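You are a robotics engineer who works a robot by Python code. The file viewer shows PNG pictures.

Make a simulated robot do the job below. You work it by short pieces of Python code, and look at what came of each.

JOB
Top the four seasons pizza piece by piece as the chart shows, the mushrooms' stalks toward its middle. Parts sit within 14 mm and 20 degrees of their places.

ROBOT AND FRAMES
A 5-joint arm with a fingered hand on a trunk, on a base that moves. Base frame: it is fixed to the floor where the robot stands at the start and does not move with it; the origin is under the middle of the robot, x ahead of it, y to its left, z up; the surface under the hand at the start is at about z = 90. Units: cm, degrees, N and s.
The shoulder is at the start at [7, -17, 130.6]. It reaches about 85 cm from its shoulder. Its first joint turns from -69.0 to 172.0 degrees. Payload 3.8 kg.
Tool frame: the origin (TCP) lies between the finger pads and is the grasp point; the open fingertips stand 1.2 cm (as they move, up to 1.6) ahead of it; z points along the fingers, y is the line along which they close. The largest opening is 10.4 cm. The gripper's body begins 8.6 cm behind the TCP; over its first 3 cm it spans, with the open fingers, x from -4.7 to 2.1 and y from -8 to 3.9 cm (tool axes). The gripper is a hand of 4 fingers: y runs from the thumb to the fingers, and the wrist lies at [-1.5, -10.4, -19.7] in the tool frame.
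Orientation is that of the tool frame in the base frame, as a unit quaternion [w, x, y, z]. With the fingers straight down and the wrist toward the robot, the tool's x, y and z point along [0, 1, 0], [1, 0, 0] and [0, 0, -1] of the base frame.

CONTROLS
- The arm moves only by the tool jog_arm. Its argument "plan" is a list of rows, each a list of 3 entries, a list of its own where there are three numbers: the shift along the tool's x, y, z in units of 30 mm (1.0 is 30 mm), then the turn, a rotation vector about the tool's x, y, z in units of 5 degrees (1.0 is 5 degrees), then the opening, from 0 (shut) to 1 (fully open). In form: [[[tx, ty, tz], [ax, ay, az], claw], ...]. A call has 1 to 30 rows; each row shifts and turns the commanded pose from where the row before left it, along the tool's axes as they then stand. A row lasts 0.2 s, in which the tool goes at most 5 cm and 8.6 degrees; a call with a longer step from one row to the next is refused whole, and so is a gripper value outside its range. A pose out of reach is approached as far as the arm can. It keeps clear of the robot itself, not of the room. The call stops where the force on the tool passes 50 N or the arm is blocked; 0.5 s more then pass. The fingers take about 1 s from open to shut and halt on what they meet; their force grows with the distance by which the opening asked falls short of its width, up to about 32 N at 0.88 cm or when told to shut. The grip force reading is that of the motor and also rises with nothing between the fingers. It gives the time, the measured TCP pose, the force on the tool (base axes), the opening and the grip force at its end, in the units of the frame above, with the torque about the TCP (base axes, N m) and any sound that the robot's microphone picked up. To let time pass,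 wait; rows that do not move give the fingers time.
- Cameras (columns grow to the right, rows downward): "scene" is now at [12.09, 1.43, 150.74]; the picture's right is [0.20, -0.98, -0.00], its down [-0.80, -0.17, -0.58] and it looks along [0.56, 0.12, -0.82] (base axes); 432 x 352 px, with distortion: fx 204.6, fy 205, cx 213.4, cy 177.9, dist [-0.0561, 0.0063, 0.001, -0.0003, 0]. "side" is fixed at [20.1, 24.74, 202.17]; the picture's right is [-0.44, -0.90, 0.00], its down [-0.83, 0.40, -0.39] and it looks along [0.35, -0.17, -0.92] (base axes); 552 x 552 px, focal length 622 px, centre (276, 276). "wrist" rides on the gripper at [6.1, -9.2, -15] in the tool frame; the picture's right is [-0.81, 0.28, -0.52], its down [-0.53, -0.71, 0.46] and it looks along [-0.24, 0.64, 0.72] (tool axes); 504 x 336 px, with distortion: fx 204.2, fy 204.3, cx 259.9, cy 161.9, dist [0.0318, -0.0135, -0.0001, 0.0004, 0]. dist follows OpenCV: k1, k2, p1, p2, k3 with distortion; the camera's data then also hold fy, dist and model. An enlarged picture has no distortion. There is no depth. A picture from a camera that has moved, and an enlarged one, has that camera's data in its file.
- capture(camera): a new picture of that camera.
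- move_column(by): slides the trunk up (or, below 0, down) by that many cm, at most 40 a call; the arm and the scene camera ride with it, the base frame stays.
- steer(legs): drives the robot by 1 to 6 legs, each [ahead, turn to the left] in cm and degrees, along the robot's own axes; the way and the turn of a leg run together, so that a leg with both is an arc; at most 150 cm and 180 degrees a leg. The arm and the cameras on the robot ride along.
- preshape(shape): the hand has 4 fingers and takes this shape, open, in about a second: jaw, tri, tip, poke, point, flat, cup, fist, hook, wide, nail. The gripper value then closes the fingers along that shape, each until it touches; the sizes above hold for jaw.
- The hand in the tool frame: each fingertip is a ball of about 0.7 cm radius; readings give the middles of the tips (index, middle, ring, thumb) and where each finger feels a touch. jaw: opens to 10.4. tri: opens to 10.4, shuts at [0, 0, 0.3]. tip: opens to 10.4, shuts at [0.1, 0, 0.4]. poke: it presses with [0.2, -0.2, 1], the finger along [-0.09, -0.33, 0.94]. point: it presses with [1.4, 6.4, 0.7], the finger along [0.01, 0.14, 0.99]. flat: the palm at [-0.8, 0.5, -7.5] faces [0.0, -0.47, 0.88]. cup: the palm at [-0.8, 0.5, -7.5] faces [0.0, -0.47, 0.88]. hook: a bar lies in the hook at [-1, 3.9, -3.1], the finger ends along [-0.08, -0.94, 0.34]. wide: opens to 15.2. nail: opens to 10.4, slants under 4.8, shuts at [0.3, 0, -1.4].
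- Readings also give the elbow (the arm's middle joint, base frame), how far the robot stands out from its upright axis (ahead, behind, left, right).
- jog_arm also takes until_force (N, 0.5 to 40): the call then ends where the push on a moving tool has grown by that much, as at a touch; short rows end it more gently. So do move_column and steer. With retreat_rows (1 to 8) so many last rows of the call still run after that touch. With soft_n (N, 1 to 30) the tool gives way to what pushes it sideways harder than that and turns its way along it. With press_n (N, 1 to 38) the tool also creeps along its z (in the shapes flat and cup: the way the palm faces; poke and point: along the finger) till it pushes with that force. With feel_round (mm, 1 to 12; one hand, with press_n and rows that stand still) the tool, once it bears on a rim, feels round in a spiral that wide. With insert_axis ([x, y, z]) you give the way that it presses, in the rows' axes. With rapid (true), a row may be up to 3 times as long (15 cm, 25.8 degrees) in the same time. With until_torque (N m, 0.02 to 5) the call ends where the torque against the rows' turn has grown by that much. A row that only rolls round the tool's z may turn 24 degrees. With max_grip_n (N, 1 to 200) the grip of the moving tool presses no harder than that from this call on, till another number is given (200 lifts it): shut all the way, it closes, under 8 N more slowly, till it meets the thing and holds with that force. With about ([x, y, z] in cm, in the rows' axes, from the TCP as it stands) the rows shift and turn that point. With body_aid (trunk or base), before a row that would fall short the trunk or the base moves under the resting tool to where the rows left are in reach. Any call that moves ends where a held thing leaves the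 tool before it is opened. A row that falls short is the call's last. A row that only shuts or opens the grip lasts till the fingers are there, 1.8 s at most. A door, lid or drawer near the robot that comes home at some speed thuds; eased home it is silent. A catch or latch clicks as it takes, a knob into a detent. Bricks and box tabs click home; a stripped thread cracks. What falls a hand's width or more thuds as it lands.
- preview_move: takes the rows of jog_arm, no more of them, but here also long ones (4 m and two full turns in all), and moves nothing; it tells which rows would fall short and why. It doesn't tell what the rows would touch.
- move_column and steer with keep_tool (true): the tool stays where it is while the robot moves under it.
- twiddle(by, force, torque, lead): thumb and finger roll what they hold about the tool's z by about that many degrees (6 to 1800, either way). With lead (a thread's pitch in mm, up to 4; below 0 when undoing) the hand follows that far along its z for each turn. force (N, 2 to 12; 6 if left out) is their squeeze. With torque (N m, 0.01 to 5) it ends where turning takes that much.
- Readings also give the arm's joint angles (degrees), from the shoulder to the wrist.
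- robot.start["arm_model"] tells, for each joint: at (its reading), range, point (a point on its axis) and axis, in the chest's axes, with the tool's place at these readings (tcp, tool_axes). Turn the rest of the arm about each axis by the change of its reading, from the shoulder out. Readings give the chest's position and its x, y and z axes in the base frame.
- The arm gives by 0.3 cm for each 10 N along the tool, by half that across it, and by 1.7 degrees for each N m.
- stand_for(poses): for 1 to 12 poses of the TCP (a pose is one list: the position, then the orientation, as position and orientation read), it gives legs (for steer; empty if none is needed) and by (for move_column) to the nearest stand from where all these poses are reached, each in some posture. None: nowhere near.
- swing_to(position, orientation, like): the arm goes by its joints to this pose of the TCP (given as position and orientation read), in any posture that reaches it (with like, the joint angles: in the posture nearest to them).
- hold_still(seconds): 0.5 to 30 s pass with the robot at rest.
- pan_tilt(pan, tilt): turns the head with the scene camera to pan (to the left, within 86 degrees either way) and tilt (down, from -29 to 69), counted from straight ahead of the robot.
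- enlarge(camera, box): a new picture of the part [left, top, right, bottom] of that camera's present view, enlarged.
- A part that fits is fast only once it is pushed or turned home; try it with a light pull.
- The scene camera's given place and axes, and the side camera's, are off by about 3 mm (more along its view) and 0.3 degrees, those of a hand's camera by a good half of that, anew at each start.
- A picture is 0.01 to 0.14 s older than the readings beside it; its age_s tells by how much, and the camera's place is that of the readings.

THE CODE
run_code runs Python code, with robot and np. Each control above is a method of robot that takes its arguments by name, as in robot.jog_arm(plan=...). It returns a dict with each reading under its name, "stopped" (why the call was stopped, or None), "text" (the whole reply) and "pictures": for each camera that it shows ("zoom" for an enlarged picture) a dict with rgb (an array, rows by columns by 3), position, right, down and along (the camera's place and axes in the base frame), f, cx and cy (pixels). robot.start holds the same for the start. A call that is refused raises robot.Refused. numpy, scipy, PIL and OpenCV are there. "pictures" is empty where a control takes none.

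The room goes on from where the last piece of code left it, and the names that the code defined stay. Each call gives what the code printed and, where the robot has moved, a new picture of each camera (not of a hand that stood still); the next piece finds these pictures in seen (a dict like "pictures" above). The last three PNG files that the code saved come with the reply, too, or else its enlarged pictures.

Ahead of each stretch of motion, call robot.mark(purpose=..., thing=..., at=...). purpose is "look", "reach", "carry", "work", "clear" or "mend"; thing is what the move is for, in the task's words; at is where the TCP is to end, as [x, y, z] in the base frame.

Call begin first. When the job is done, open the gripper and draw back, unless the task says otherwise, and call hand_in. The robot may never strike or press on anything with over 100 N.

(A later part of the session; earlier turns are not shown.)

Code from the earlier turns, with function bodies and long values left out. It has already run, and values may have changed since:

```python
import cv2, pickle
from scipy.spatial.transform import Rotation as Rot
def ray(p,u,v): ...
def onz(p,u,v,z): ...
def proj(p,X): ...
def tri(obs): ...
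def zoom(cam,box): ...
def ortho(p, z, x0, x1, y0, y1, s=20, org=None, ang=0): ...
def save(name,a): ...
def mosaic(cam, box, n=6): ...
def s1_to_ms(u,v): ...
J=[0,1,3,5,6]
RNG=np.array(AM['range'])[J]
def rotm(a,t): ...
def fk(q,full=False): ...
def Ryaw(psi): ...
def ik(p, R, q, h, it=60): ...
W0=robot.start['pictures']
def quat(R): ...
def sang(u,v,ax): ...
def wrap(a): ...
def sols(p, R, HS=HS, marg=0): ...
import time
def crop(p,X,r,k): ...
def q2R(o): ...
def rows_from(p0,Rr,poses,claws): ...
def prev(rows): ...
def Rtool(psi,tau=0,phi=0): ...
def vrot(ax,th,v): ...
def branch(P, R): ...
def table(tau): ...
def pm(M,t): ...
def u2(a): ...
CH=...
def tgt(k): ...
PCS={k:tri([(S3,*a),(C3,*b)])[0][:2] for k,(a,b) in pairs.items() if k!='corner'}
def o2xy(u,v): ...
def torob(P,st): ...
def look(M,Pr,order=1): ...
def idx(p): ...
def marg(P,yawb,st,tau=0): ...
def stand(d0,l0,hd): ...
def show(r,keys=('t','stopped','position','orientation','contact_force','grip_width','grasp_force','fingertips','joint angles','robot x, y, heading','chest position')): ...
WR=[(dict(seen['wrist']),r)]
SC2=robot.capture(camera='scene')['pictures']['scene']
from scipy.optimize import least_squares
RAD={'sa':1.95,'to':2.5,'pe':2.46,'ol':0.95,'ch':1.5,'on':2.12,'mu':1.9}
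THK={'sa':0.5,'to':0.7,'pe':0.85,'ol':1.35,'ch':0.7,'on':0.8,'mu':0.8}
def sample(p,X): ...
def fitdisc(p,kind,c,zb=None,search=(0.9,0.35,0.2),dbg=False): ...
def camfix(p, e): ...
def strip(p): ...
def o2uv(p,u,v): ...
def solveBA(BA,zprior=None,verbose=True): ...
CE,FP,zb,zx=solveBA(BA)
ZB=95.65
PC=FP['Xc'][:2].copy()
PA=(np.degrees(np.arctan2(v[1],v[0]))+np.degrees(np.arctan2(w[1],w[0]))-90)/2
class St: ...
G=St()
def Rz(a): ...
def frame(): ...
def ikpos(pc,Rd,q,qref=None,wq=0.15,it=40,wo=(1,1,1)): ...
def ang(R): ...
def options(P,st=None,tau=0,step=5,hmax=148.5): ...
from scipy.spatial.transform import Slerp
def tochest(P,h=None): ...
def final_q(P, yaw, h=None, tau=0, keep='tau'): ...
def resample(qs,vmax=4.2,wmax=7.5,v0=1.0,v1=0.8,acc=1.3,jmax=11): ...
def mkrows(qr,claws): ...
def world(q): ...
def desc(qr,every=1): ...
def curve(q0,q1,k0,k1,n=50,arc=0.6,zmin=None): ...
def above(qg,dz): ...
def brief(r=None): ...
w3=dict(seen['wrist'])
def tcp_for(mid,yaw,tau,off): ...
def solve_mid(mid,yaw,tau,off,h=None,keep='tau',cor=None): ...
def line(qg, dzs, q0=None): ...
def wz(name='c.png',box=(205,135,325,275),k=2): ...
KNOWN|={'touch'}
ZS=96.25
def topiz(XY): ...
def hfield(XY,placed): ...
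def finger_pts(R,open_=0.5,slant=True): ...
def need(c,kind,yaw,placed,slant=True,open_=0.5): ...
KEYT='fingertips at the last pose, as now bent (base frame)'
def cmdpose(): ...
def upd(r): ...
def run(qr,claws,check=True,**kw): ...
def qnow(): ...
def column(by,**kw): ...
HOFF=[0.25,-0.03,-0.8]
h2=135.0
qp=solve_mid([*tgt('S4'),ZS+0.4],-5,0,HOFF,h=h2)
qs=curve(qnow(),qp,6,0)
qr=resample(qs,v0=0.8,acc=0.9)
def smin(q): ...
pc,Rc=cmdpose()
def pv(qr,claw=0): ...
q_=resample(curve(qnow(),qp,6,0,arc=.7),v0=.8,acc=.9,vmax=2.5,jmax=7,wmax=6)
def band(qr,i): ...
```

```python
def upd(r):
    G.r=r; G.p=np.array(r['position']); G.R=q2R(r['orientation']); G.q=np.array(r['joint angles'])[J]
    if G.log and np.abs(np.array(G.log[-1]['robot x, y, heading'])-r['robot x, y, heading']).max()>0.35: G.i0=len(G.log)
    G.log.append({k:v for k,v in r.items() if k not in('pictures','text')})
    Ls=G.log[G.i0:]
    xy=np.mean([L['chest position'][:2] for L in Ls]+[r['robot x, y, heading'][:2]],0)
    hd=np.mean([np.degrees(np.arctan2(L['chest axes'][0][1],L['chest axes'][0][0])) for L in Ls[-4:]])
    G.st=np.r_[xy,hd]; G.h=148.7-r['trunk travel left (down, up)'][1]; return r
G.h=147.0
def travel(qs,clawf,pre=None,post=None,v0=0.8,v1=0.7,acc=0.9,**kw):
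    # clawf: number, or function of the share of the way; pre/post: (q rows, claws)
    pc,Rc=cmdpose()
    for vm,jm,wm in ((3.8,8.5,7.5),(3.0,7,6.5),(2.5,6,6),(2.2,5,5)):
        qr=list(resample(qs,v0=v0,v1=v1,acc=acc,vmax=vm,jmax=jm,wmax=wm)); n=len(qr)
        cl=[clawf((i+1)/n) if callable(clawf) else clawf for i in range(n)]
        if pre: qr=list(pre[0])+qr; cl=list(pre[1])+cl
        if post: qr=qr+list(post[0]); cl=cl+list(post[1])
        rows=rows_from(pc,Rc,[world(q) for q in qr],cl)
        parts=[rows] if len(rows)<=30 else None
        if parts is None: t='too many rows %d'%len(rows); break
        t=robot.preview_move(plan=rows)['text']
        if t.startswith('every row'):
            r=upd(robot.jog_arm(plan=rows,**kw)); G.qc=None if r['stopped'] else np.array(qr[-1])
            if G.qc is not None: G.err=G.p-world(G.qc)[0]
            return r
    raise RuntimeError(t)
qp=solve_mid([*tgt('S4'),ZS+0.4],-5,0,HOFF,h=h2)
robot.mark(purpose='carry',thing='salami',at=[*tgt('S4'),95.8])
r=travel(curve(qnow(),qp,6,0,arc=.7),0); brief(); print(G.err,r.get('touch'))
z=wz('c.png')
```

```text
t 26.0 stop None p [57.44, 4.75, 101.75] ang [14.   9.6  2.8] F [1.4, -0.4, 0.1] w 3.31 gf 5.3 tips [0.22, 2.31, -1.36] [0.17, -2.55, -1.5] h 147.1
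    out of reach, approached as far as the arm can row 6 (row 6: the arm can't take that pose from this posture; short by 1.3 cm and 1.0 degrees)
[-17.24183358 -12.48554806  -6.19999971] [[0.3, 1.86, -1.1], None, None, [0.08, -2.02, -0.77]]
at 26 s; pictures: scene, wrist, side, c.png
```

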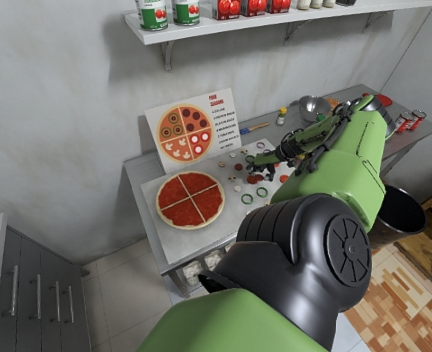

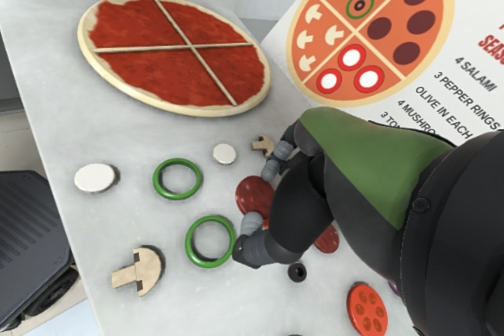

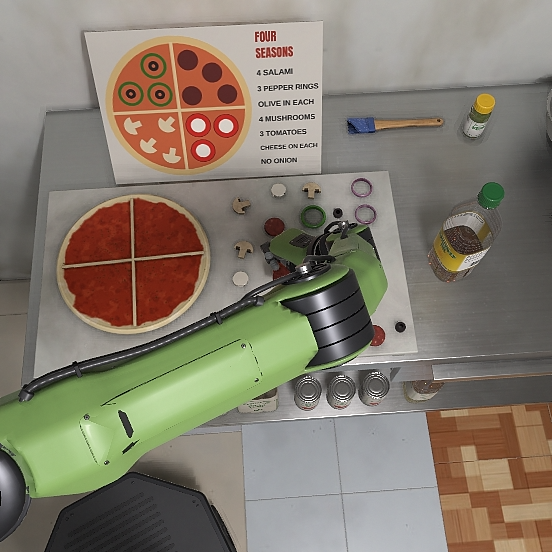

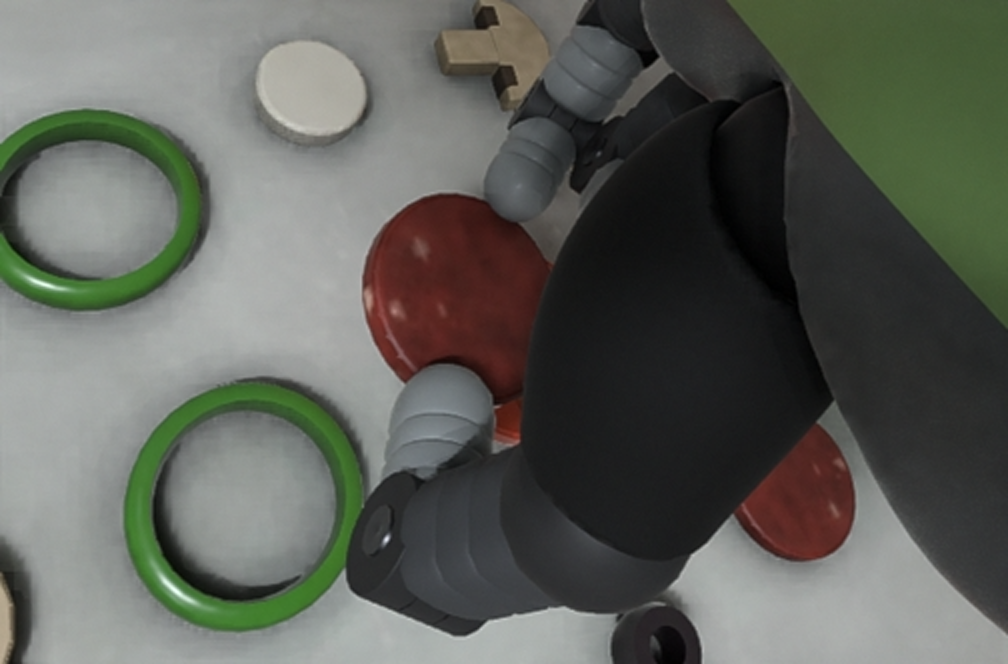

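```python
print(r['text']); G.qc=None
qold=np.array(G.log[-2]['joint angles'])[J]
G.h=147.0
qs=curve(qold,qp,6,0,arc=.7); qr=resample(qs,v0=.8,v1=.7,acc=.9,vmax=3.8,jmax=8.5,wmax=7.5)
for q in qr[:8]: print(q.round(1),world(q)[0].round(2),ang(world(q)[1]))
pc,Rc=cmdpose(); print('cmd',pc.round(2),ang(Rc),'fk',world(G.q)[0].round(2),ang(world(G.q)[1]))
def offman(p,R,q):
    f=least_squares(lambda q:np.r_[world(q)[0]-p,20*Rot.from_matrix(world(q)[1]@R.T).as_rotvec()],q); return f.fun.round(2)
print('off manifold cmd',offman(pc,Rc,G.q),'meas',offman(G.p,G.R,G.q))
for ax in range(3):
    print(ax,''.join('o' if robot.preview_move(plan=[[list(Rc.T@np.eye(3)[ax]*d/3),[0,0,0],0]])['text'].startswith('every') else '.' for d in np.arange(-1,1.01,.1)))
```

```text
t: 26.0
position: [57.44, 4.75, 101.75]
orientation: [-0.081, 0.615, 0.784, 0.032]
contact_force: [1.4, -0.4, 0.1]
moment: [0.01, 0.04, 0.05]
grip_width: 3.31
grasp_force: 5.3
shape: nail
fingertips: [[0.22, 2.31, -1.36], [-0.9, -0.27, -5.67], [-2.52, -0.56, -6.37], [0.17, -2.55, -1.5]]
touch: [[0.3, 1.86, -1.1], -, -, [0.08, -2.02, -0.77]]
joint angles: [-58.4, 85.1, 0.0, 66.1, 0.0, 37.7, 81.4]
elbow: [36.82, 11.24, 143.29]
out of reach, approached as far as the arm can: row 6 (row 6: the arm can't take that pose from this posture; short by 1.3 cm and 1.0 degrees)
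joints allow a turn about the tool's z of: [0.0, 0.0]
trunk travel left (down, up): [-92.4, 1.6]
robot x, y, heading: [27.84, 61.85, 3.1]
stands out: [33.0, 27.2, 30.9, 69.7]
chest position: [28.05, 61.87, 147.13]
chest axes: [[0.9986, 0.0524, 0.0001], [-0.0524, 0.9986, 0.0003], [0.0, -0.0003, 1.0]]
head pan, tilt: [-52.1, 51.9]
[-57.   68.   58.2  40.1  58.8] [45.69  1.98 95.44] [14.8  0.9  0.2]
[-58.3  70.9  58.1  42.9  62.1] [46.57  2.1  96.81] [15.9  3.4  0.5]
[-59.   74.4  58.9  44.   66.6] [48.61  2.45 98.26] [16.3  5.9  1. ]
[-59.2  78.5  61.   43.   72.1] [51.65  3.13 99.65] [15.9  7.9  1.7]
[-58.9  82.5  63.9  40.3  77.7] [ 55.01   4.13 100.84] [15.   9.2  2.5]
[-58.3  86.2  67.3  36.5  83. ] [ 58.34   5.4  101.86] [13.6  9.8  3.1]
[-57.5  89.7  71.1  31.7  88. ] [ 61.58   6.92 102.81] [12.   9.9  3.5]
[-56.4  92.9  75.4  26.   92.8] [ 64.69   8.7  103.73] [10.   9.5  3.4]
cmd [ 57.06   5.14 101.71] [14.   9.4  2.9] fk [ 57.41   4.9  101.6 ] [14.   9.5  2.8]
off manifold cmd [ 0.1  -0.11 -0.17  0.16  0.05  0.08] meas [ 0.01 -0.01 -0.01  0.01  0.    0.01]
0 .....ooooooooooooooo.
1 ..ooooooooooooo......
2 .....ooooooooo.......
at 26 s; pictures: scene, wrist, side
```

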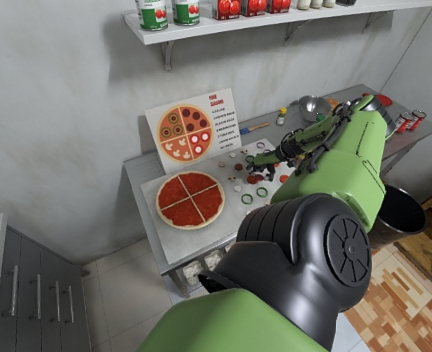

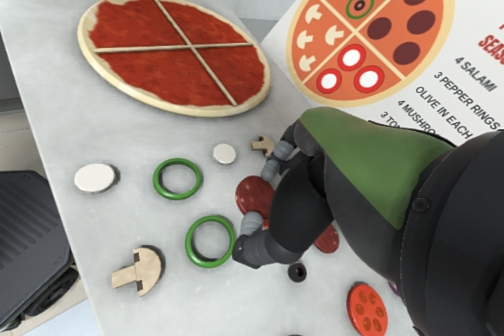

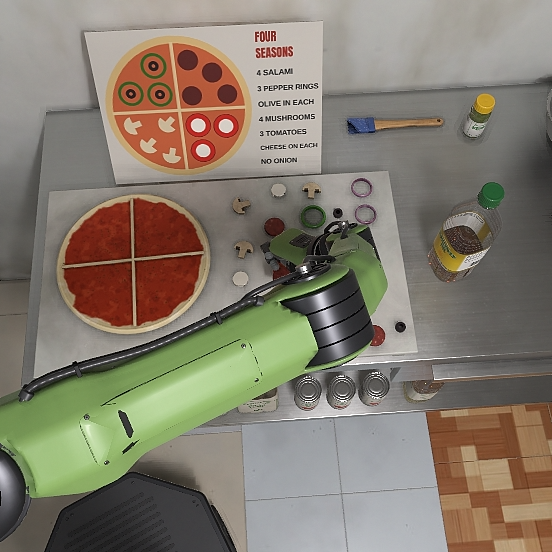

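```python
f=np.array(robot.preview_move(plan=[[[0,0,0],[0,0,0],0]])[KEYT]); print(f)
tips=np.array(G.r['fingertips']); print((G.p+tips@G.R.T).round(2)); print((pc+tips@Rc.T).round(2))
for k in range(2): print([np.round(x,2) for x in (cmdpose()[0],ang(cmdpose()[1]))])
r0=robot.capture(camera='wrist'); print(r0['text'])
w=r0['pictures']['wrist']; print(G.R.T@(w['position']-G.p))
for L in G.log: print(L['t'],L['chest position'],L['chest axes'][2],L['trunk travel left (down, up)'])
for p_,rr in WR+[(w3,G.log[1])]: print(q2R(rr['orientation']).T@(p_['position']-np.array(rr['position'])))
```

```text
[[ 59.4   5.7 103. ]
 [ 57.5   3.4 107.2]
 [ 57.7   1.7 107.6]
 [ 54.7   4.5 103.3]]
[[ 59.75   5.32 103.01]
 [ 57.88   2.97 107.2 ]
 [ 58.04   1.24 107.63]
 [ 55.06   4.07 103.38]]
[[ 59.37   5.71 102.97]
 [ 57.51   3.38 107.16]
 [ 57.66   1.65 107.6 ]
 [ 54.69   4.47 103.34]]
[array([ 57.06,   5.14, 101.71]), array([14. ,  9.4,  2.9])]
[array([ 57.06,   5.14, 101.71]), array([14. ,  9.4,  2.9])]
taken
[  6.32867664  -9.1498289  -14.92157107]
14.9 [27.98, 61.82, 147.01] [0.0001, -0.0003, 1.0] [-92.3, 1.7]
18.4 [27.93, 61.83, 146.88] [-0.0001, -0.0003, 1.0] [-92.3, 1.7]
22.4 [28.05, 61.88, 146.93] [-0.0002, 0.0001, 1.0] [-92.3, 1.7]
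24.4 [28.03, 61.91, 147.16] [-0.0002, 0.0, 1.0] [-92.3, 1.7]
24.4 [28.03, 61.91, 147.16] [-0.0002, 0.0, 1.0] [-92.3, 1.7]
26.0 [28.05, 61.87, 147.13] [0.0, -0.0003, 1.0] [-92.4, 1.6]
[  6.24  -9.22 -14.92]
[  6.06007224  -9.20546166 -15.02      ]
[  6.03917023  -9.13768618 -15.08742238]
at 26 s; pictures: scene, wrist, side
```

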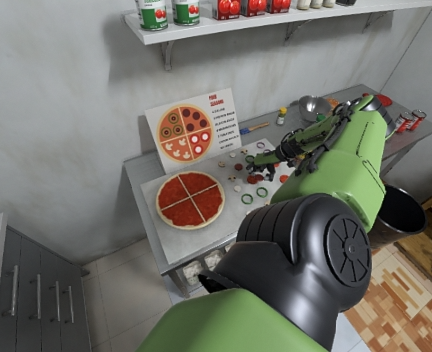

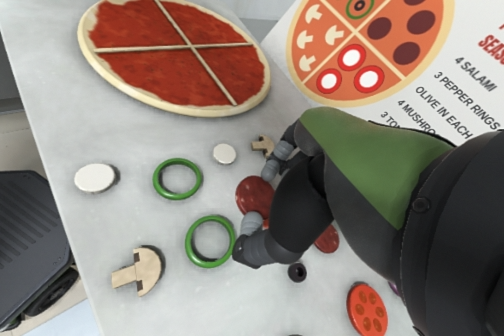

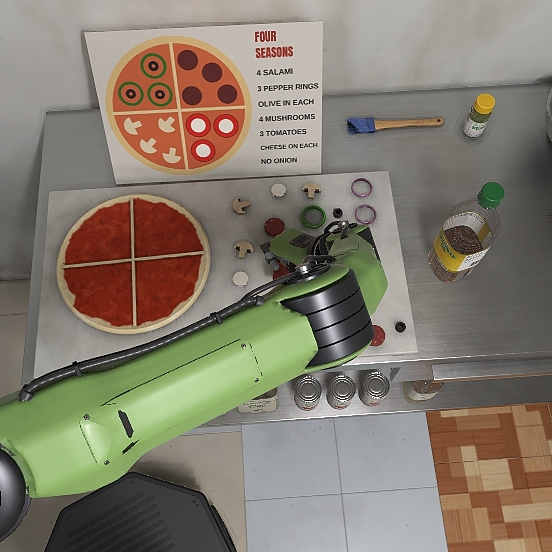

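```python
print(SC2['position'],seen['scene']['position'],w3['position'])
def okp(rows): return robot.preview_move(plan=rows)['text'].startswith('every')
def zband(Rl,prefix=[],n=4):
    # tolerance band in z after the prefix rows
    out=[]
    for sg in(-1,1):
        lo,hi=0,1.2
        for _ in range(n):
            m=(lo+hi)/2
            if okp(prefix+[[[float(x) for x in Rl.T@[0,0,sg*m]/3],[0,0,0],0.3]]): lo=m
            else: hi=m
        out.append(sg*(lo+hi)/2)
    return out
def zoff(p,R,q):
    # how far p must rise to lie on the model's manifold
    f=least_squares(lambda x:np.r_[world(x[:5])[0]-p-[0,0,x[5]],20*Rot.from_matrix(world(x[:5])[1]@R.T).as_rotvec()],np.r_[q,0]); return f.x[5],f.x[:5]
t0=time.time(); b=zband(Rc,n=5); print(b,time.time()-t0,zoff(pc,Rc,G.q))
G.h=147.1; print(zoff(pc,Rc,G.q))
```

```text
[ 37.89  56.44 167.59] [ 37.87  56.43 167.68] [ 35.25   1.71 115.57]
[-0.54375, 0.31875] 3.594895124435425 (np.float64(-0.5006208210247237), array([-58.54328404,  84.58380391,  66.72255478,  36.95998381,
        80.85671982]))
(np.float64(-0.40062082102472946), array([-58.54328404,  84.58380391,  66.72255478,  36.95998381,
        80.85671982]))
at 26 s; pictures: scene, wrist, side
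```

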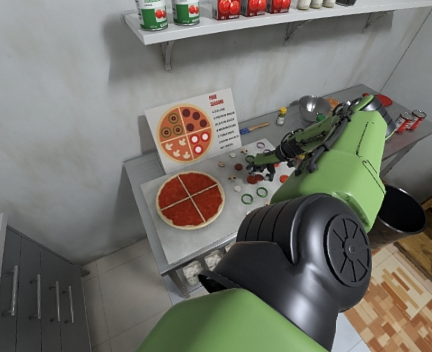

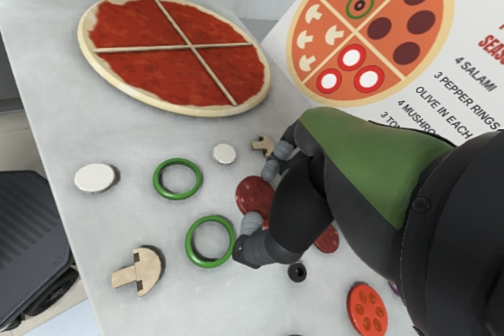

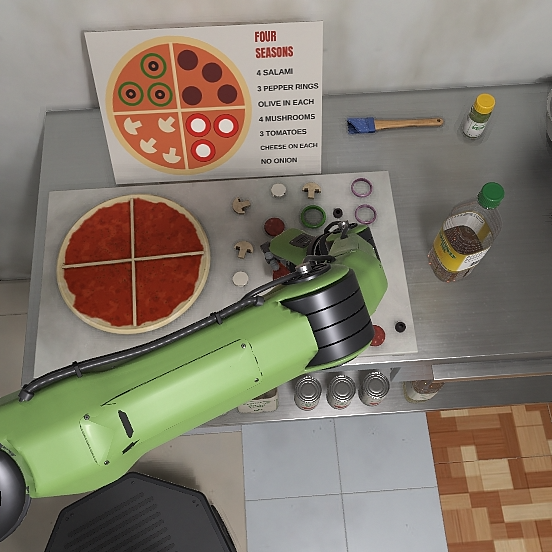

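```python
CAMT=np.array([6.13,-9.19,-15.0])
w_=W0['wrist']; CAMR=q2R(robot.start['orientation']).T@np.array([w_['right'],w_['down'],w_['along']]).T
def truepose(w=None):
    w=robot.capture(camera='wrist')['pictures']['wrist'] if w is None else w
    B=np.array([w['right'],w['down'],w['along']]).T; R=Rot.from_matrix(B@CAMR.T).as_matrix(); return np.array(w['position'])-R@CAMT,R
print(q2R(robot.start['orientation']).T@(w_['position']-robot.start['position']))
pt,Rt=truepose(); print(pt.round(2),ang(Rt),zoff(pt,Rt,G.q))
z0,q0=zoff(pt,Rt,G.q); ps=pt+[0,0,z0+0.11]
qp=solve_mid([*tgt('S4'),ZS+0.4],-5,0,HOFF,h=h2)
qs=curve(q0,qp,0,0,arc=.7)
for vm,jm,wm in ((4.2,11,7.5),(3.0,7,6.5),(2.2,5,5)):
    qr=resample(qs,v0=.8,v1=.7,acc=.9,vmax=vm,jmax=jm,wmax=wm); P=[world(q) for q in qr]
    ch_=[zoff((P[i][0]+P[i+1][0])/2,Slerp([0,1],Rot.from_matrix([P[i][1],P[i+1][1]]))(.5).as_matrix(),qr[i])[0] for i in range(len(qr)-1)]
    s=''.join('o' if okp(rows_from(ps,Rt,[(p+[0,0,d],R) for p,R in P],[0]*len(P))) else '.' for d in np.arange(-.5,.51,.1))
    print(vm,len(qr),s,np.round(ch_,2))
```

```text
[  6.19  -9.11 -15.18]
[ 57.48   4.98 101.73] [14.2  9.5  2.7] (np.float64(-0.03216445349144553), array([-58.28764463,  85.04685825,  66.21639556,  37.6852267 ,
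        81.22182657]))
4.2 11 ...oooo.... [-0.01 -0.02 -0.03 -0.05 -0.06 -0.08 -0.04 -0.01  0.01  0.  ]
3.0 12 ..ooooo.... [-0.01 -0.02 -0.03 -0.03 -0.04 -0.04 -0.04 -0.03 -0.01  0.01  0.  ]
2.2 15 ..ooooo.... [-0.01 -0.01 -0.01 -0.01 -0.02 -0.02 -0.02 -0.02 -0.02 -0.02 -0.01 -0.01
  0.01  0.  ]
at 26 s; pictures: scene, wrist, side
```

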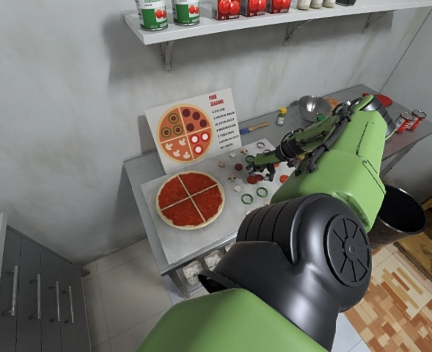

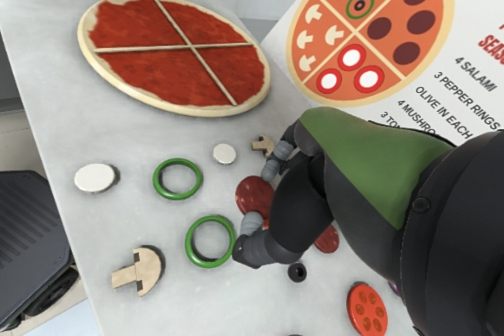

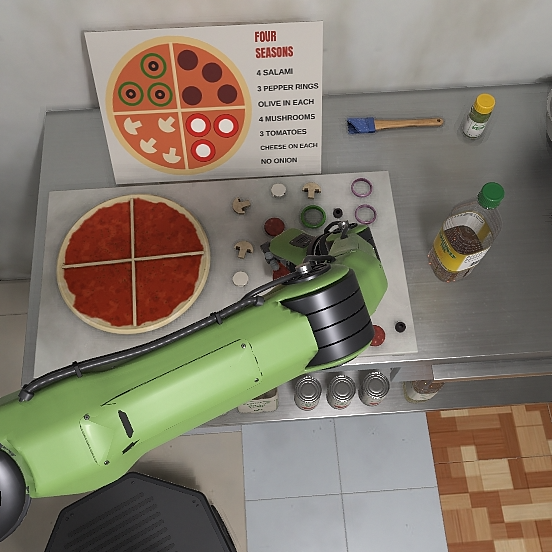

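```python
CAMT=np.array([6.15,-9.17,-15.03])
def upd(r):
    G.r=r; G.q=np.array(r['joint angles'])[J]
    G.p,G.R=truepose()
    if G.log and np.abs(np.array(G.log[-1]['robot x, y, heading'])-r['robot x, y, heading']).max()>0.35: G.i0=len(G.log)
    G.log.append({k:v for k,v in r.items() if k not in('pictures','text')}); G.log[-1]['true']=(G.p,G.R)
    Ls=G.log[G.i0:]
    xy=np.mean([L['chest position'][:2] for L in Ls]+[r['robot x, y, heading'][:2]],0)
    hd=np.mean([np.degrees(np.arctan2(L['chest axes'][0][1],L['chest axes'][0][0])) for L in Ls[-4:]])
    G.st=np.r_[xy,hd]; G.h=148.68-r['trunk travel left (down, up)'][1]
    G.z0,G.qs=zoff(G.p,G.R,G.q); return r
def qnow(): return G.qs
def centred(qr,cl,ramp=1):
    P=[world(q) for q in qr]; w=np.minimum((np.arange(len(P))+1)/ramp,1)
    mk=lambda d:rows_from(G.p,G.R,[(p+[0,0,d*k],R) for (p,R),k in zip(P,w)],cl)
    good=None
    for d in (0,.15,-.15,.3,-.3,.45,-.45,.6,-.6):
        if okp(mk(d)): good=d; break
    if good is None: return None,0,robot.preview_move(plan=mk(0))['text']
    e=[]
    for sg in(-1,1):
        lo,hi=0,0.96
        for _ in range(4):
            m=(lo+hi)/2
            if okp(mk(good+sg*m)): lo=m
            else: hi=m
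        e.append(good+sg*(lo+hi)/2)
    G.band=np.round(e,2)
    return mk(np.mean(e)),e[1]-e[0],None
def send(rows,qend,**kw):
    r=upd(robot.jog_arm(plan=rows,**kw)); G.err=(G.p-world(qend)[0]).round(2)
    G.short=[v for k,v in r.items() if k.startswith('out of reach')]
    return r
def travel(qs,clawf,pre=None,post=None,v0=0.8,v1=0.7,acc=0.9,**kw):
    best=None
    for vm,jm,wm in ((3.6,8,7.5),(3.0,6.5,6.5),(2.4,5.5,5.5)):
        qr=list(resample(qs,v0=v0,v1=v1,acc=acc,vmax=vm,jmax=jm,wmax=wm)); n=len(qr)
        cl=[clawf((i+1)/n) if callable(clawf) else clawf for i in range(n)]
        if pre: qr=list(pre[0])+qr; cl=list(pre[1])+cl
        if post: qr=qr+list(post[0]); cl=cl+list(post[1])
        if len(qr)>30: t='too many rows %d'%len(qr); break
        rows,wd,t=centred(qr,cl)
        if rows and (best is None or wd>best[1]+.05): best=(rows,wd,qr[-1],G.band)
        if rows and wd>=0.38: break
    if best is None or best[1]<0.2: raise RuntimeError(str(t)+str(best and best[1]))
    G.band=best[3]
    return send(best[0],best[2],**kw)
def brief(r=None):
    r=G.r if r is None else r
    print('t',r['t'],'p',G.p.round(2),'ang',ang(G.R),'F',r['contact_force'],'w',r['grip_width'],'gf',r['grasp_force'],'h',round(G.h,1),'err',getattr(G,'err',None),'band',getattr(G,'band',None),'z0',round(G.z0,2))
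    print('    tips',r['fingertips'][0],r['fingertips'][3],'touch',r.get('touch'))
    for k in r:
        if k not in KNOWN: print('    !!',k,r[k])
upd(G.r)
qp=solve_mid([*tgt('S4'),ZS+0.4],-5,0,HOFF,h=h2)
r=travel(curve(qnow(),qp,0,0,arc=.7),0); brief()
```

```text
t 29.0 p [ 74.37  17.25 107.55] ang [-2.1 -0.1 -0.1] F [0.0, 0.5, 0.0] w 3.25 gf 5.0 h 147.1 err [-0.3   0.03 -0.38] band [-0.33  0.09] z0 0.2
    tips [0.22, 2.31, -1.36] [0.17, -2.55, -1.5] touch [[0.07, 1.95, -0.78], None, None, [0.15, -1.97, -0.82]]
at 29 s; pictures: scene, wrist, side
```

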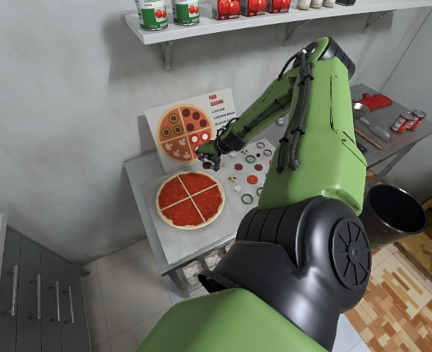

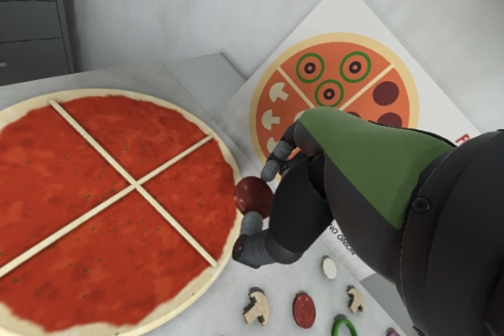

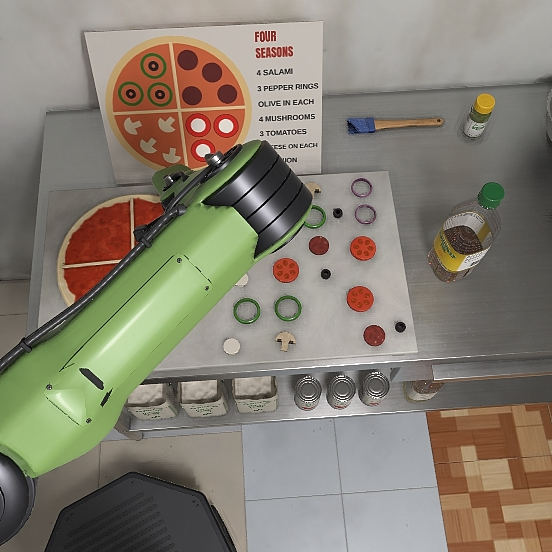

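```python
z=wz('c.png'); zc=camfix(z,CE['wrist'])
for dz in (-0.9,-0.7,-0.5):
    f=fitdisc(zc,'sa',(G.p+G.R@[.3,0,0])[:2],zb=G.p[2]-dz); print(dz,G.R.T@(np.r_[f['c'],f['z']]-G.p),f['dr'],f['n'])
def pizview(p,z=96.5,s=28,marks=True,R=15.5):
    img=np.ascontiguousarray(ortho(p,z,-R,R,-R,R,s=s,org=PC,ang=PA))
    if marks:
        px=lambda u,w:(int(round((R+u)*s)),int(round((R-w)*s)))
        cv2.line(img,px(-13.25,0),px(13.25,0),(0,0,255),1); cv2.line(img,px(0,-13.25),px(0,13.25),(0,0,255),1)
        for k,(u,w) in CH.items():
            cv2.circle(img,px(u,w),int(s*{'S':1.91,'P':2.4,'T':2.42,'M':1.9}[k[0]]),(0,255,255),1); cv2.circle(img,px(u,w),2,(0,255,255),-1)
    return img
wp=camfix(robot.capture(camera='wrist')['pictures']['wrist'],CE['wrist']); save('c2.png',pizview(wp,96.6))
```

```text
-0.9 [ 0.70239231 -0.37960188 -1.15144661] -0.13918762801422463 37
-0.7 [ 0.6264166  -0.25043166 -0.9511595 ] -0.11376916533462568 37
-0.5 [ 0.54263596 -0.13045472 -0.75087621] -0.08195545466151712 37
at 29 s; pictures: c.png, c2.png
```

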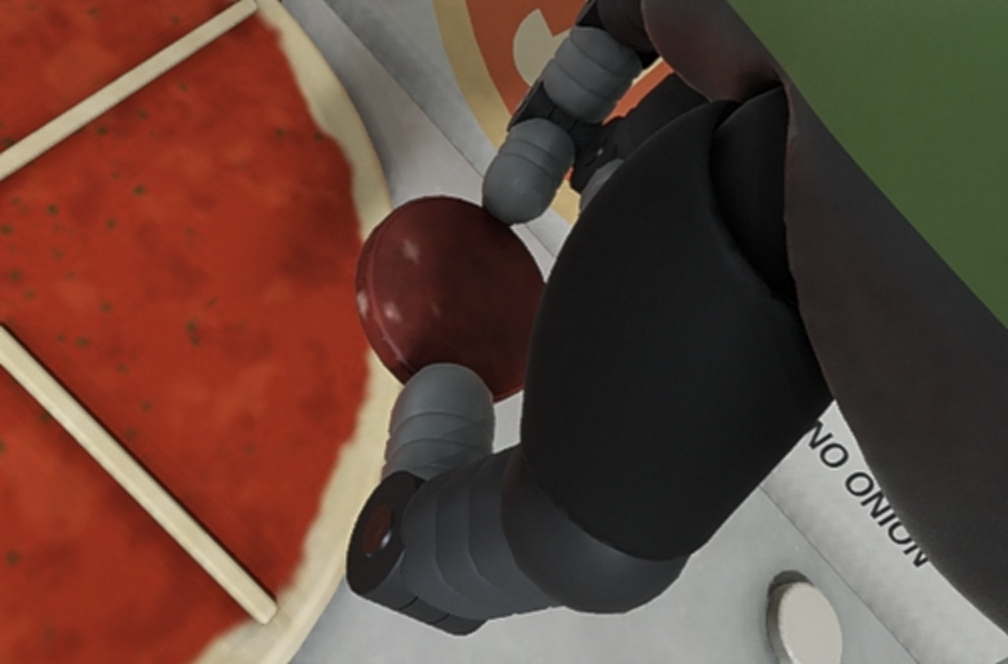

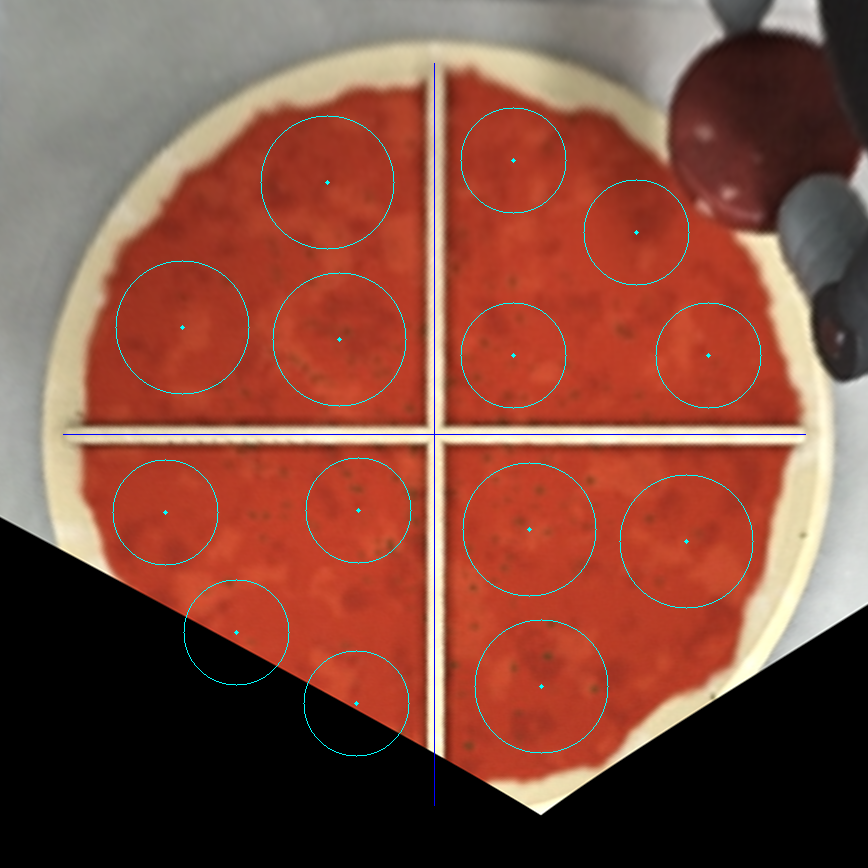

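```python
def final_path(Ptcp,q_start=None,n=3,R=None):
    # short straight move so that the true TCP ends at Ptcp
    q0=qnow(); p0,Ra=fk(q0); d=Rz(G.st[2]).T@(np.array(Ptcp)-G.p); out=[]
    for k in range(1,n+1):
        s=k/n; sx=min(1,1.5*s); sz=1-(1-s)**1.4
        out.append(ikpos(p0+d*[sx,sx,sz],Ra if R is None else R,out[-1] if out else q0,q0,wq=.1,wo=(3,.6,.4)))
    return out
robot.mark(purpose='carry',thing='salami',at=[*tgt('S4'),95.9])
column(-10.9); brief()
off=np.array([0.55,-0.1,-0.6]); Pt=np.r_[tgt('S4'),ZS+0.3]-G.R@off
qr=final_path(Pt); print(Pt,world(qr[-1])[0],ang(world(qr[-1])[1]))
rows,wd,t=centred(qr,[0]*len(qr)); print(wd,t)
r=send(rows,qr[-1]); brief(); wz('c.png')
robot.mark(purpose='clear',thing='salami',at=list(G.p))
r=upd(robot.jog_arm(plan=[[[0,0,0],[0,0,0],0.45]])); brief(); z=wz('c2.png')
```

```text
t 30.5 p [74.52 17.29 96.69] ang [-2.3 -0.2  0.1] F [-0.6, -0.5, 0.2] w 3.25 gf 5.5 h 136.2 err [-0.3   0.03 -0.38] band [-0.33  0.09] z0 0.2
    tips [0.22, 2.31, -1.36] [0.17, -2.55, -1.5] touch [[0.1, 1.94, -0.77], None, None, [0.15, -1.97, -0.79]]
[74.72913723 16.93129623 95.95199989] [74.72893915 16.93125503 96.14980406] [-8.5 -3.8  0.4]
0.9 None
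t 31.5 p [74.56 17.13 96.05] ang [-8.6 -3.8  0.6] F [1.2, -0.4, 2.8] w 3.27 gf 4.7 h 136.2 err [-0.16  0.2  -0.1 ] band [-0.57  0.33] z0 -0.02
    tips [0.22, 2.31, -1.36] [0.17, -2.55, -1.5] touch [[0.16, 1.93, -0.78], None, None, [0.05, -2.05, -0.78]]
t 32.8 p [74.82 17.12 96.12] ang [-8.5 -3.9  0.6] F [2.4, 0.2, 4.7] w 4.76 gf 0.0 h 136.2 err [-0.16  0.2  -0.1 ] band [-0.57  0.33] z0 0.01
    tips [0.06, 3.05, -1.39] [0.02, -3.2, -1.34] touch [None, None, None, [-0.38, -2.86, -0.62]]
    !! mean force [0.56, 0.27, 2.44]
at 33 s; pictures: scene, wrist, side, c.png, c2.png
```

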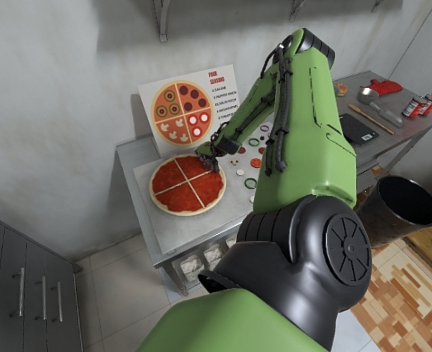

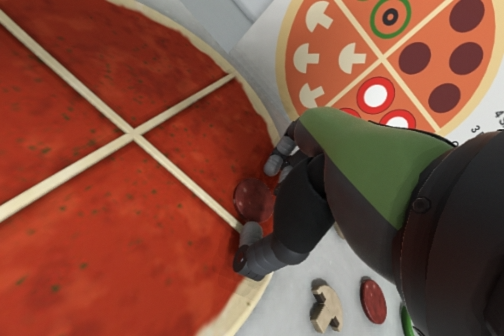

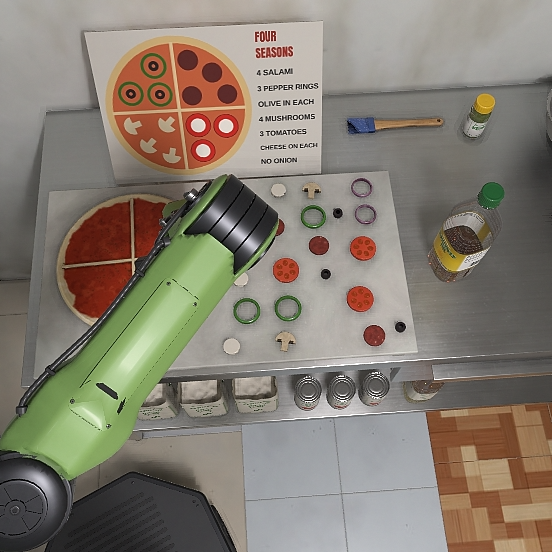

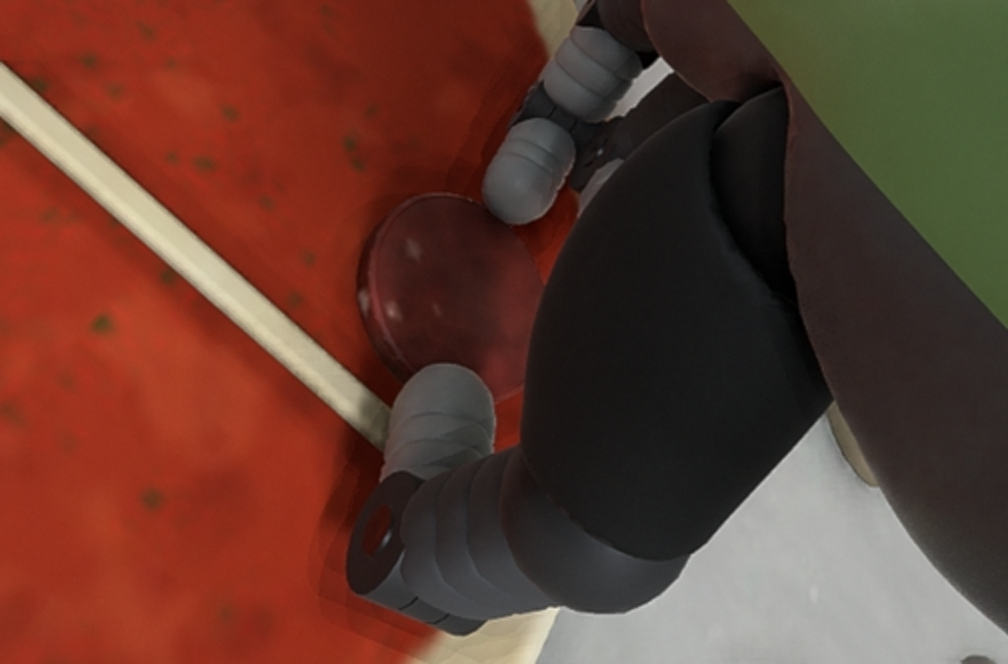

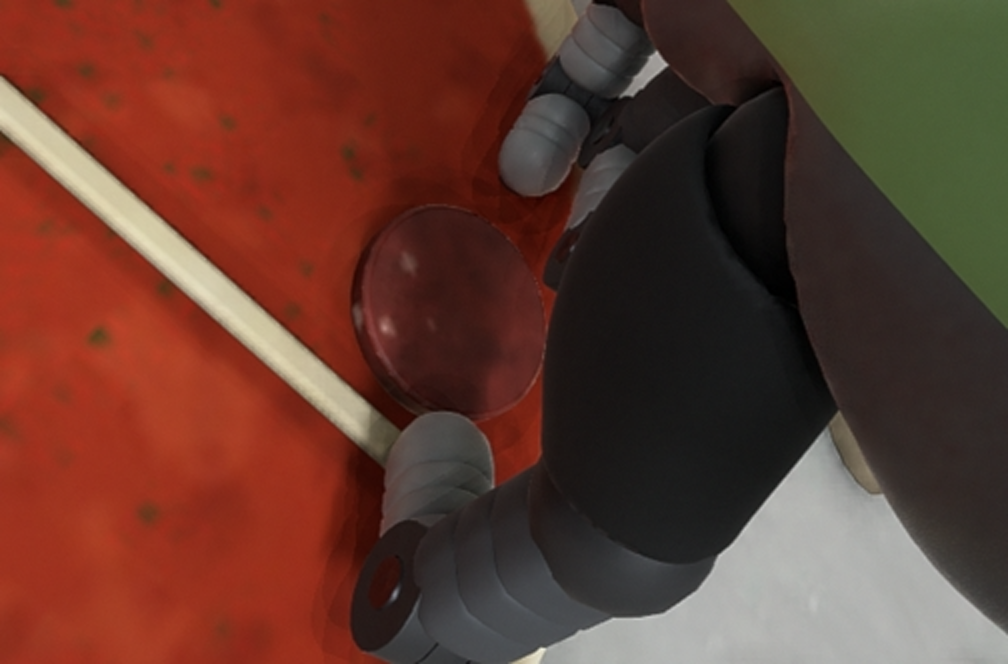

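```python
KNOWN|={'mean force'}
ZS=96.3; NOFF=np.array([0.2,-0.05,-1.4]); ZC=94.97   # TCP height at which the nails touch the board
def reach(k,yaw,claw,h=None,hover=1.7,tau=0,keep='tau',k0=6,k1=5,thing=None,off=None,P=None,claw0=None):
    P=PCS[k] if P is None else P; off=NOFF if off is None else off
    qg=solve_mid([*P,ZC+1.4],yaw,tau,off,h=h,keep=keep); qh=above(qg,hover); G.qg=qg
    pw,Rw=world(qg); print('goal',k,qg.round(0),ang(Rw))
    robot.mark(purpose='reach',thing=thing,at=[float(pw[0]),float(pw[1]),ZC])
    c0=G.claw if claw0 is None else claw0
    r=travel(curve(qnow(),qh,k0,k1),lambda s:c0+(claw-c0)*np.clip((s-.15)/.45,0,1)); G.claw=claw; brief()
    return r
def locate(k,box=(195,120,335,290)):
    z=camfix(zoom('wrist',box),CE['wrist']); f=fitdisc(z,k[:2],PCS[k],search=(0.5,0.25,0.15))
    img=np.ascontiguousarray(cv2.resize(z['rgb'],None,fx=2,fy=2,interpolation=cv2.INTER_CUBIC))
    if f:
        print('seen',k,(f['c']-PCS[k]).round(2),'dr',round(f['dr'],2),'n',f['n'],'in tool',(G.R.T@(np.r_[f['c'],ZB]-G.p)).round(2))
        for zz in (ZB,ZB+THK[k[:2]]):
            th=np.radians(np.arange(0,360,12))
            for u,v in proj(z,np.c_[f['c'][0]+RAD[k[:2]]*np.cos(th),f['c'][1]+RAD[k[:2]]*np.sin(th),np.full(len(th),zz)]): cv2.circle(img,(int(u*2),int(v*2)),1,(255,255,0),-1)
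    save('c.png',img); return f
def scenepiz(name='c2.png',z=96.6):
    p=camfix(zoom('scene',list(np.r_[proj(robot.capture(camera='scene')['pictures']['scene'],[*PC,96.4])[0]-[52,44],proj(robot.capture(camera='scene')['pictures']['scene'],[*PC,96.4])[0]+[52,44]])),CE['scene'])
    save(name,pizview(p,z,s=22)); return p
G.claw=0.45
reach('sa4',29,0.46,thing='salami')
f=locate('sa4'); sp=scenepiz()
```

```text
goal sa4 [-60.  76.  34.  72.  54.] [28.5 -0.   0. ]
Traceback (most recent call last):
  File "code45", line 25, in <module>
    reach('sa4',29,0.46,thing='salami')
    ~~~~~^^^^^^^^^^^^^^^^^^^^^^^^^^^^^^
  File "code45", line 10, in reach
    r=travel(curve(qnow(),qh,k0,k1),lambda s:c0+(claw-c0)*np.clip((s-.15)/.45,0,1)); G.claw=claw; brief()
  File "code42", line 46, in travel
    if best is None or best[1]<0.2: raise RuntimeError(str(t)+str(best and best[1]))
                                    ^^^^^^^^^^^^^^^^^^^^^^^^^^^^^^^^^^^^^^^^^^^^^^^^
RuntimeError: too many rows 44None
at 33 s; pictures: none, as the robot has not moved
```

```python
qh=above(G.qg,1.7); print(qnow().round(1),qh.round(1))
qs=curve(qnow(),qh,6,5); desc(qs,3)
```

```text
[-59.3 115.  101.5 -22.4 122.4] [-59.9  76.6  31.3  76.4  55.5]
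[74.8 17.1 96.1] [-8.5 -3.9  0.6] [-59. 115. 101. -22. 122.]
[74.6 16.8 97.2] [-7.8 -3.6 -2.7] [-54. 109. 104. -24. 115.]
[74.1 16.  98. ] [-9.1 -8.9 -7. ] [-51. 104. 108. -34. 108.]
[73.5 15.2 98.6] [ -9.7 -14.6  -8.6] [-51. 103. 111. -43. 105.]
[72.3 13.5 99.1] [-10.4 -21.7  -9.7] [-51. 102. 114. -51.  99.]
[70.6 11.3 99.6] [-11.1 -29.7  -9.6] [-51. 100. 115. -59.  94.]
[68.5  9.1 99.8] [-11.5 -37.1  -8. ] [-51.  98. 115. -65.  87.]
[66.   6.8 99.8] [-12.1 -44.5  -5. ] [-52.  95. 115. -70.  79.]
[63.1  4.4 99.8] [-13.6 -52.3  -1. ] [-53.  92. 114. -75.  72.]
[ 59.8   1.7 100.1] [-15.8 -61.2   2.8] [-58.  93. 112. -81.  70.]
[56.6 -0.1 99.7] [-17.5 -66.8   7.6] [-61.  92. 111. -83.  66.]
[53.2 -1.7 99.3] [-20.2 -72.1  12.4] [-62.  90. 109. -84.  61.]
[50.  -3.7 99.6] [-24.5 -78.   16. ] [-63.  87. 106. -86.  55.]
[47.3 -4.6 99.1] [-26.9 -81.1  20.3] [-64.  84. 104. -86.  51.]
[45.2 -5.2 98.5] [-28.5 -83.   23.8] [-64.  82. 103. -85.  47.]
[43.7 -5.6 97.8] [-29.2 -83.5  26.5] [-65.  81. 102. -83.  45.]
[42.9 -5.8 97. ] [-28.6 -82.5  28.1] [-65.  80. 101. -81.  44.]
[42.9 -5.8 96.7] [29.5  1.8 -0.8] [-60.  77.  31.  76.  55.]
at 33 s; pictures: none, as the robot has not moved
```

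```python
def curve(q0,q1,k0,k1,n=33,wxy=0.035,wtilt=0.9,it=60):
    q0=np.array(q0,float); q1=np.array(q1,float); pa=fk(q0)[0]; pb=fk(q1)[0]
    t=np.linspace(0,1,n); c1=0 if k0>0 else 1/3; c2=1 if k1>0 else 2/3
    s=3*t*(1-t)**2*c1+3*t*t*(1-t)*c2+t**3
    P=pa+(pb-pa)*s[:,None]; P[:,2]+=3*t*(1-t)**2*k0+3*t*t*(1-t)*k1
    seg=np.linalg.norm(np.diff(P,axis=0),axis=1); ql=q0+(q1-q0)*s[:,None]
    seg=np.maximum(seg,np.abs(np.diff(ql,axis=0)).max(1)*0.3); Ltot=seg.sum(); seg=np.maximum(seg,1e-2)
    D=np.linalg.norm(pb[:2]-pa[:2]); de=np.minimum(s if k0>0 else 9,(1-s) if k1>0 else 9)*D
    wx=wxy+1.5*np.exp(-de/1.2)
    Q=np.radians(ql); lo,hi=np.radians(RNG[:,0]+3),np.radians(RNG[:,1]-3); m=n-2
    wj=np.array([1.3,1,.7,.6,.4])
    for itn in range(it):
        A=[];b=[]; ramp=min(1,(itn+1)/12); F=[fk(np.degrees(q),True) for q in Q]
        def add(r_,blocks):
            M=np.zeros((len(r_),n*5))
            for i,B in blocks: M[:,i*5:i*5+5]+=B
            A.append(M); b.append(r_)
        for i in range(1,n-1):
            pp,RR,pt_,ax_=F[i]; Jp=np.cross(ax_,pp-pt_).T; w=np.sqrt((seg[i]+seg[i-1])/2)
            Wp=np.array([wx[i]*w*.3,wx[i]*w*.3,1.5*ramp**2])
            add(Wp*(P[i]-pp),[(i,Wp[:,None]*Jp)])
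            zt=RR[:,2]; Jz=np.cross(ax_,zt).T; add(wtilt*w*.3*(-zt[:2]),[(i,wtilt*w*.3*Jz[:2])])
            ov=np.maximum(Q[i]-hi,0)+np.minimum(Q[i]-lo,0)
            if ov.any(): add(-30*ov,[(i,30*np.diag((ov!=0)*1.))])
            a_,c_=1/seg[i-1],1/seg[i]; k=14/w
            add(-k*wj*((Q[i+1]-Q[i])*c_-(Q[i]-Q[i-1])*a_),[(i+1,k*c_*np.diag(wj)),(i,-k*(a_+c_)*np.diag(wj)),(i-1,k*a_*np.diag(wj))])
        for i in range(n-1):
            k=2.0/np.sqrt(seg[i]); add(-k*wj*(Q[i+1]-Q[i]),[(i+1,k*np.diag(wj)),(i,-k*np.diag(wj))])
            rv=Rot.from_matrix(F[i+1][1]@F[i][1].T).as_rotvec(); add(-k*rv,[(i+1,k*F[i+1][3].T),(i,-k*F[i][3].T)])
        A=np.vstack(A)[:,5:-5]; b=np.concatenate(b)
        d=np.linalg.solve(A.T@A+0.3*np.eye(m*5),A.T@b); mx=np.abs(d).max()
        if mx>0.1: d*=0.1/mx
        Q[1:-1]+=d.reshape(m,5)
        if itn>14 and mx<2e-4: break
    from scipy.interpolate import CubicSpline
    return np.degrees(CubicSpline(t,Q)(np.linspace(0,1,4*n)))
t0=time.time(); qs=curve(qnow(),qh,6,4); print(time.time()-t0); qr=resample(qs,v0=.8,v1=.7,acc=.9,vmax=3.6,jmax=8,wmax=7.5); print(len(qr)); desc(qr,1)
```

```text
1.7535347938537598
20
[75.1 17.1 96.5] [-7.5 -3.3  0.5] [-58. 114. 101. -21. 121.]
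[75.5 16.9 97.1] [-5.3 -2.1  0.1] [-56. 113. 100. -17. 118.]
[75.9 16.6 97.9] [-2.2 -0.3 -0.6] [-54. 110.  98. -11. 114.]
[76.  15.8 98.5] [ 1.8  1.7 -1.4] [-51. 107.  94.  -3. 109.]
[75.8 14.6 99. ] [ 5.7  3.1 -2.3] [-50. 104.  90.   5. 104.]
[75.3 13.  99.4] [ 9.2  4.2 -3. ] [-49. 102.  85.  12. 100.]
[74.4 11.2 99.6] [12.6  4.9 -3.6] [-48. 100.  80.  20.  96.]
[73.1  9.3 99.9] [15.8  5.6 -3.9] [-48.  99.  75.  28.  92.]
[ 71.4   7.3 100. ] [18.8  6.1 -4. ] [-49.  97.  69.  36.  89.]
[ 69.1   5.2 100.1] [21.7  6.6 -4.1] [-50.  96.  63.  44.  85.]
[ 66.3   3.1 100.2] [24.4  7.  -4. ] [-51.  94.  57.  52.  81.]
[ 63.2   1.3 100.1] [26.6  7.2 -3.9] [-53.  92.  52.  59.  78.]
[ 60.   -0.3 100.1] [28.3  7.3 -3.7] [-54.  90.  47.  65.  74.]
[56.7 -1.7 99.9] [29.7  7.2 -3.5] [-55.  88.  43.  70.  71.]
[53.3 -2.8 99.7] [30.6  7.1 -3.3] [-57.  86.  39.  74.  67.]
[49.9 -3.6 99.4] [31.1  6.9 -3. ] [-58.  83.  35.  77.  64.]
[46.6 -4.3 98.8] [31.   6.2 -2.7] [-59.  81.  33.  80.  61.]
[44.4 -5.1 98.1] [30.4  4.6 -1.9] [-60.  79.  31.  79.  58.]
[43.3 -5.7 97.2] [29.8  2.6 -1.1] [-60.  77.  31.  78.  56.]
[42.9 -5.8 96.7] [29.5  1.8 -0.8] [-60.  77.  31.  76.  55.]
[42.9 -5.8 96.7] [29.5  1.8 -0.8] [-60.  77.  31.  76.  55.]
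at 33 s; pictures: none, as the robot has not moved
```

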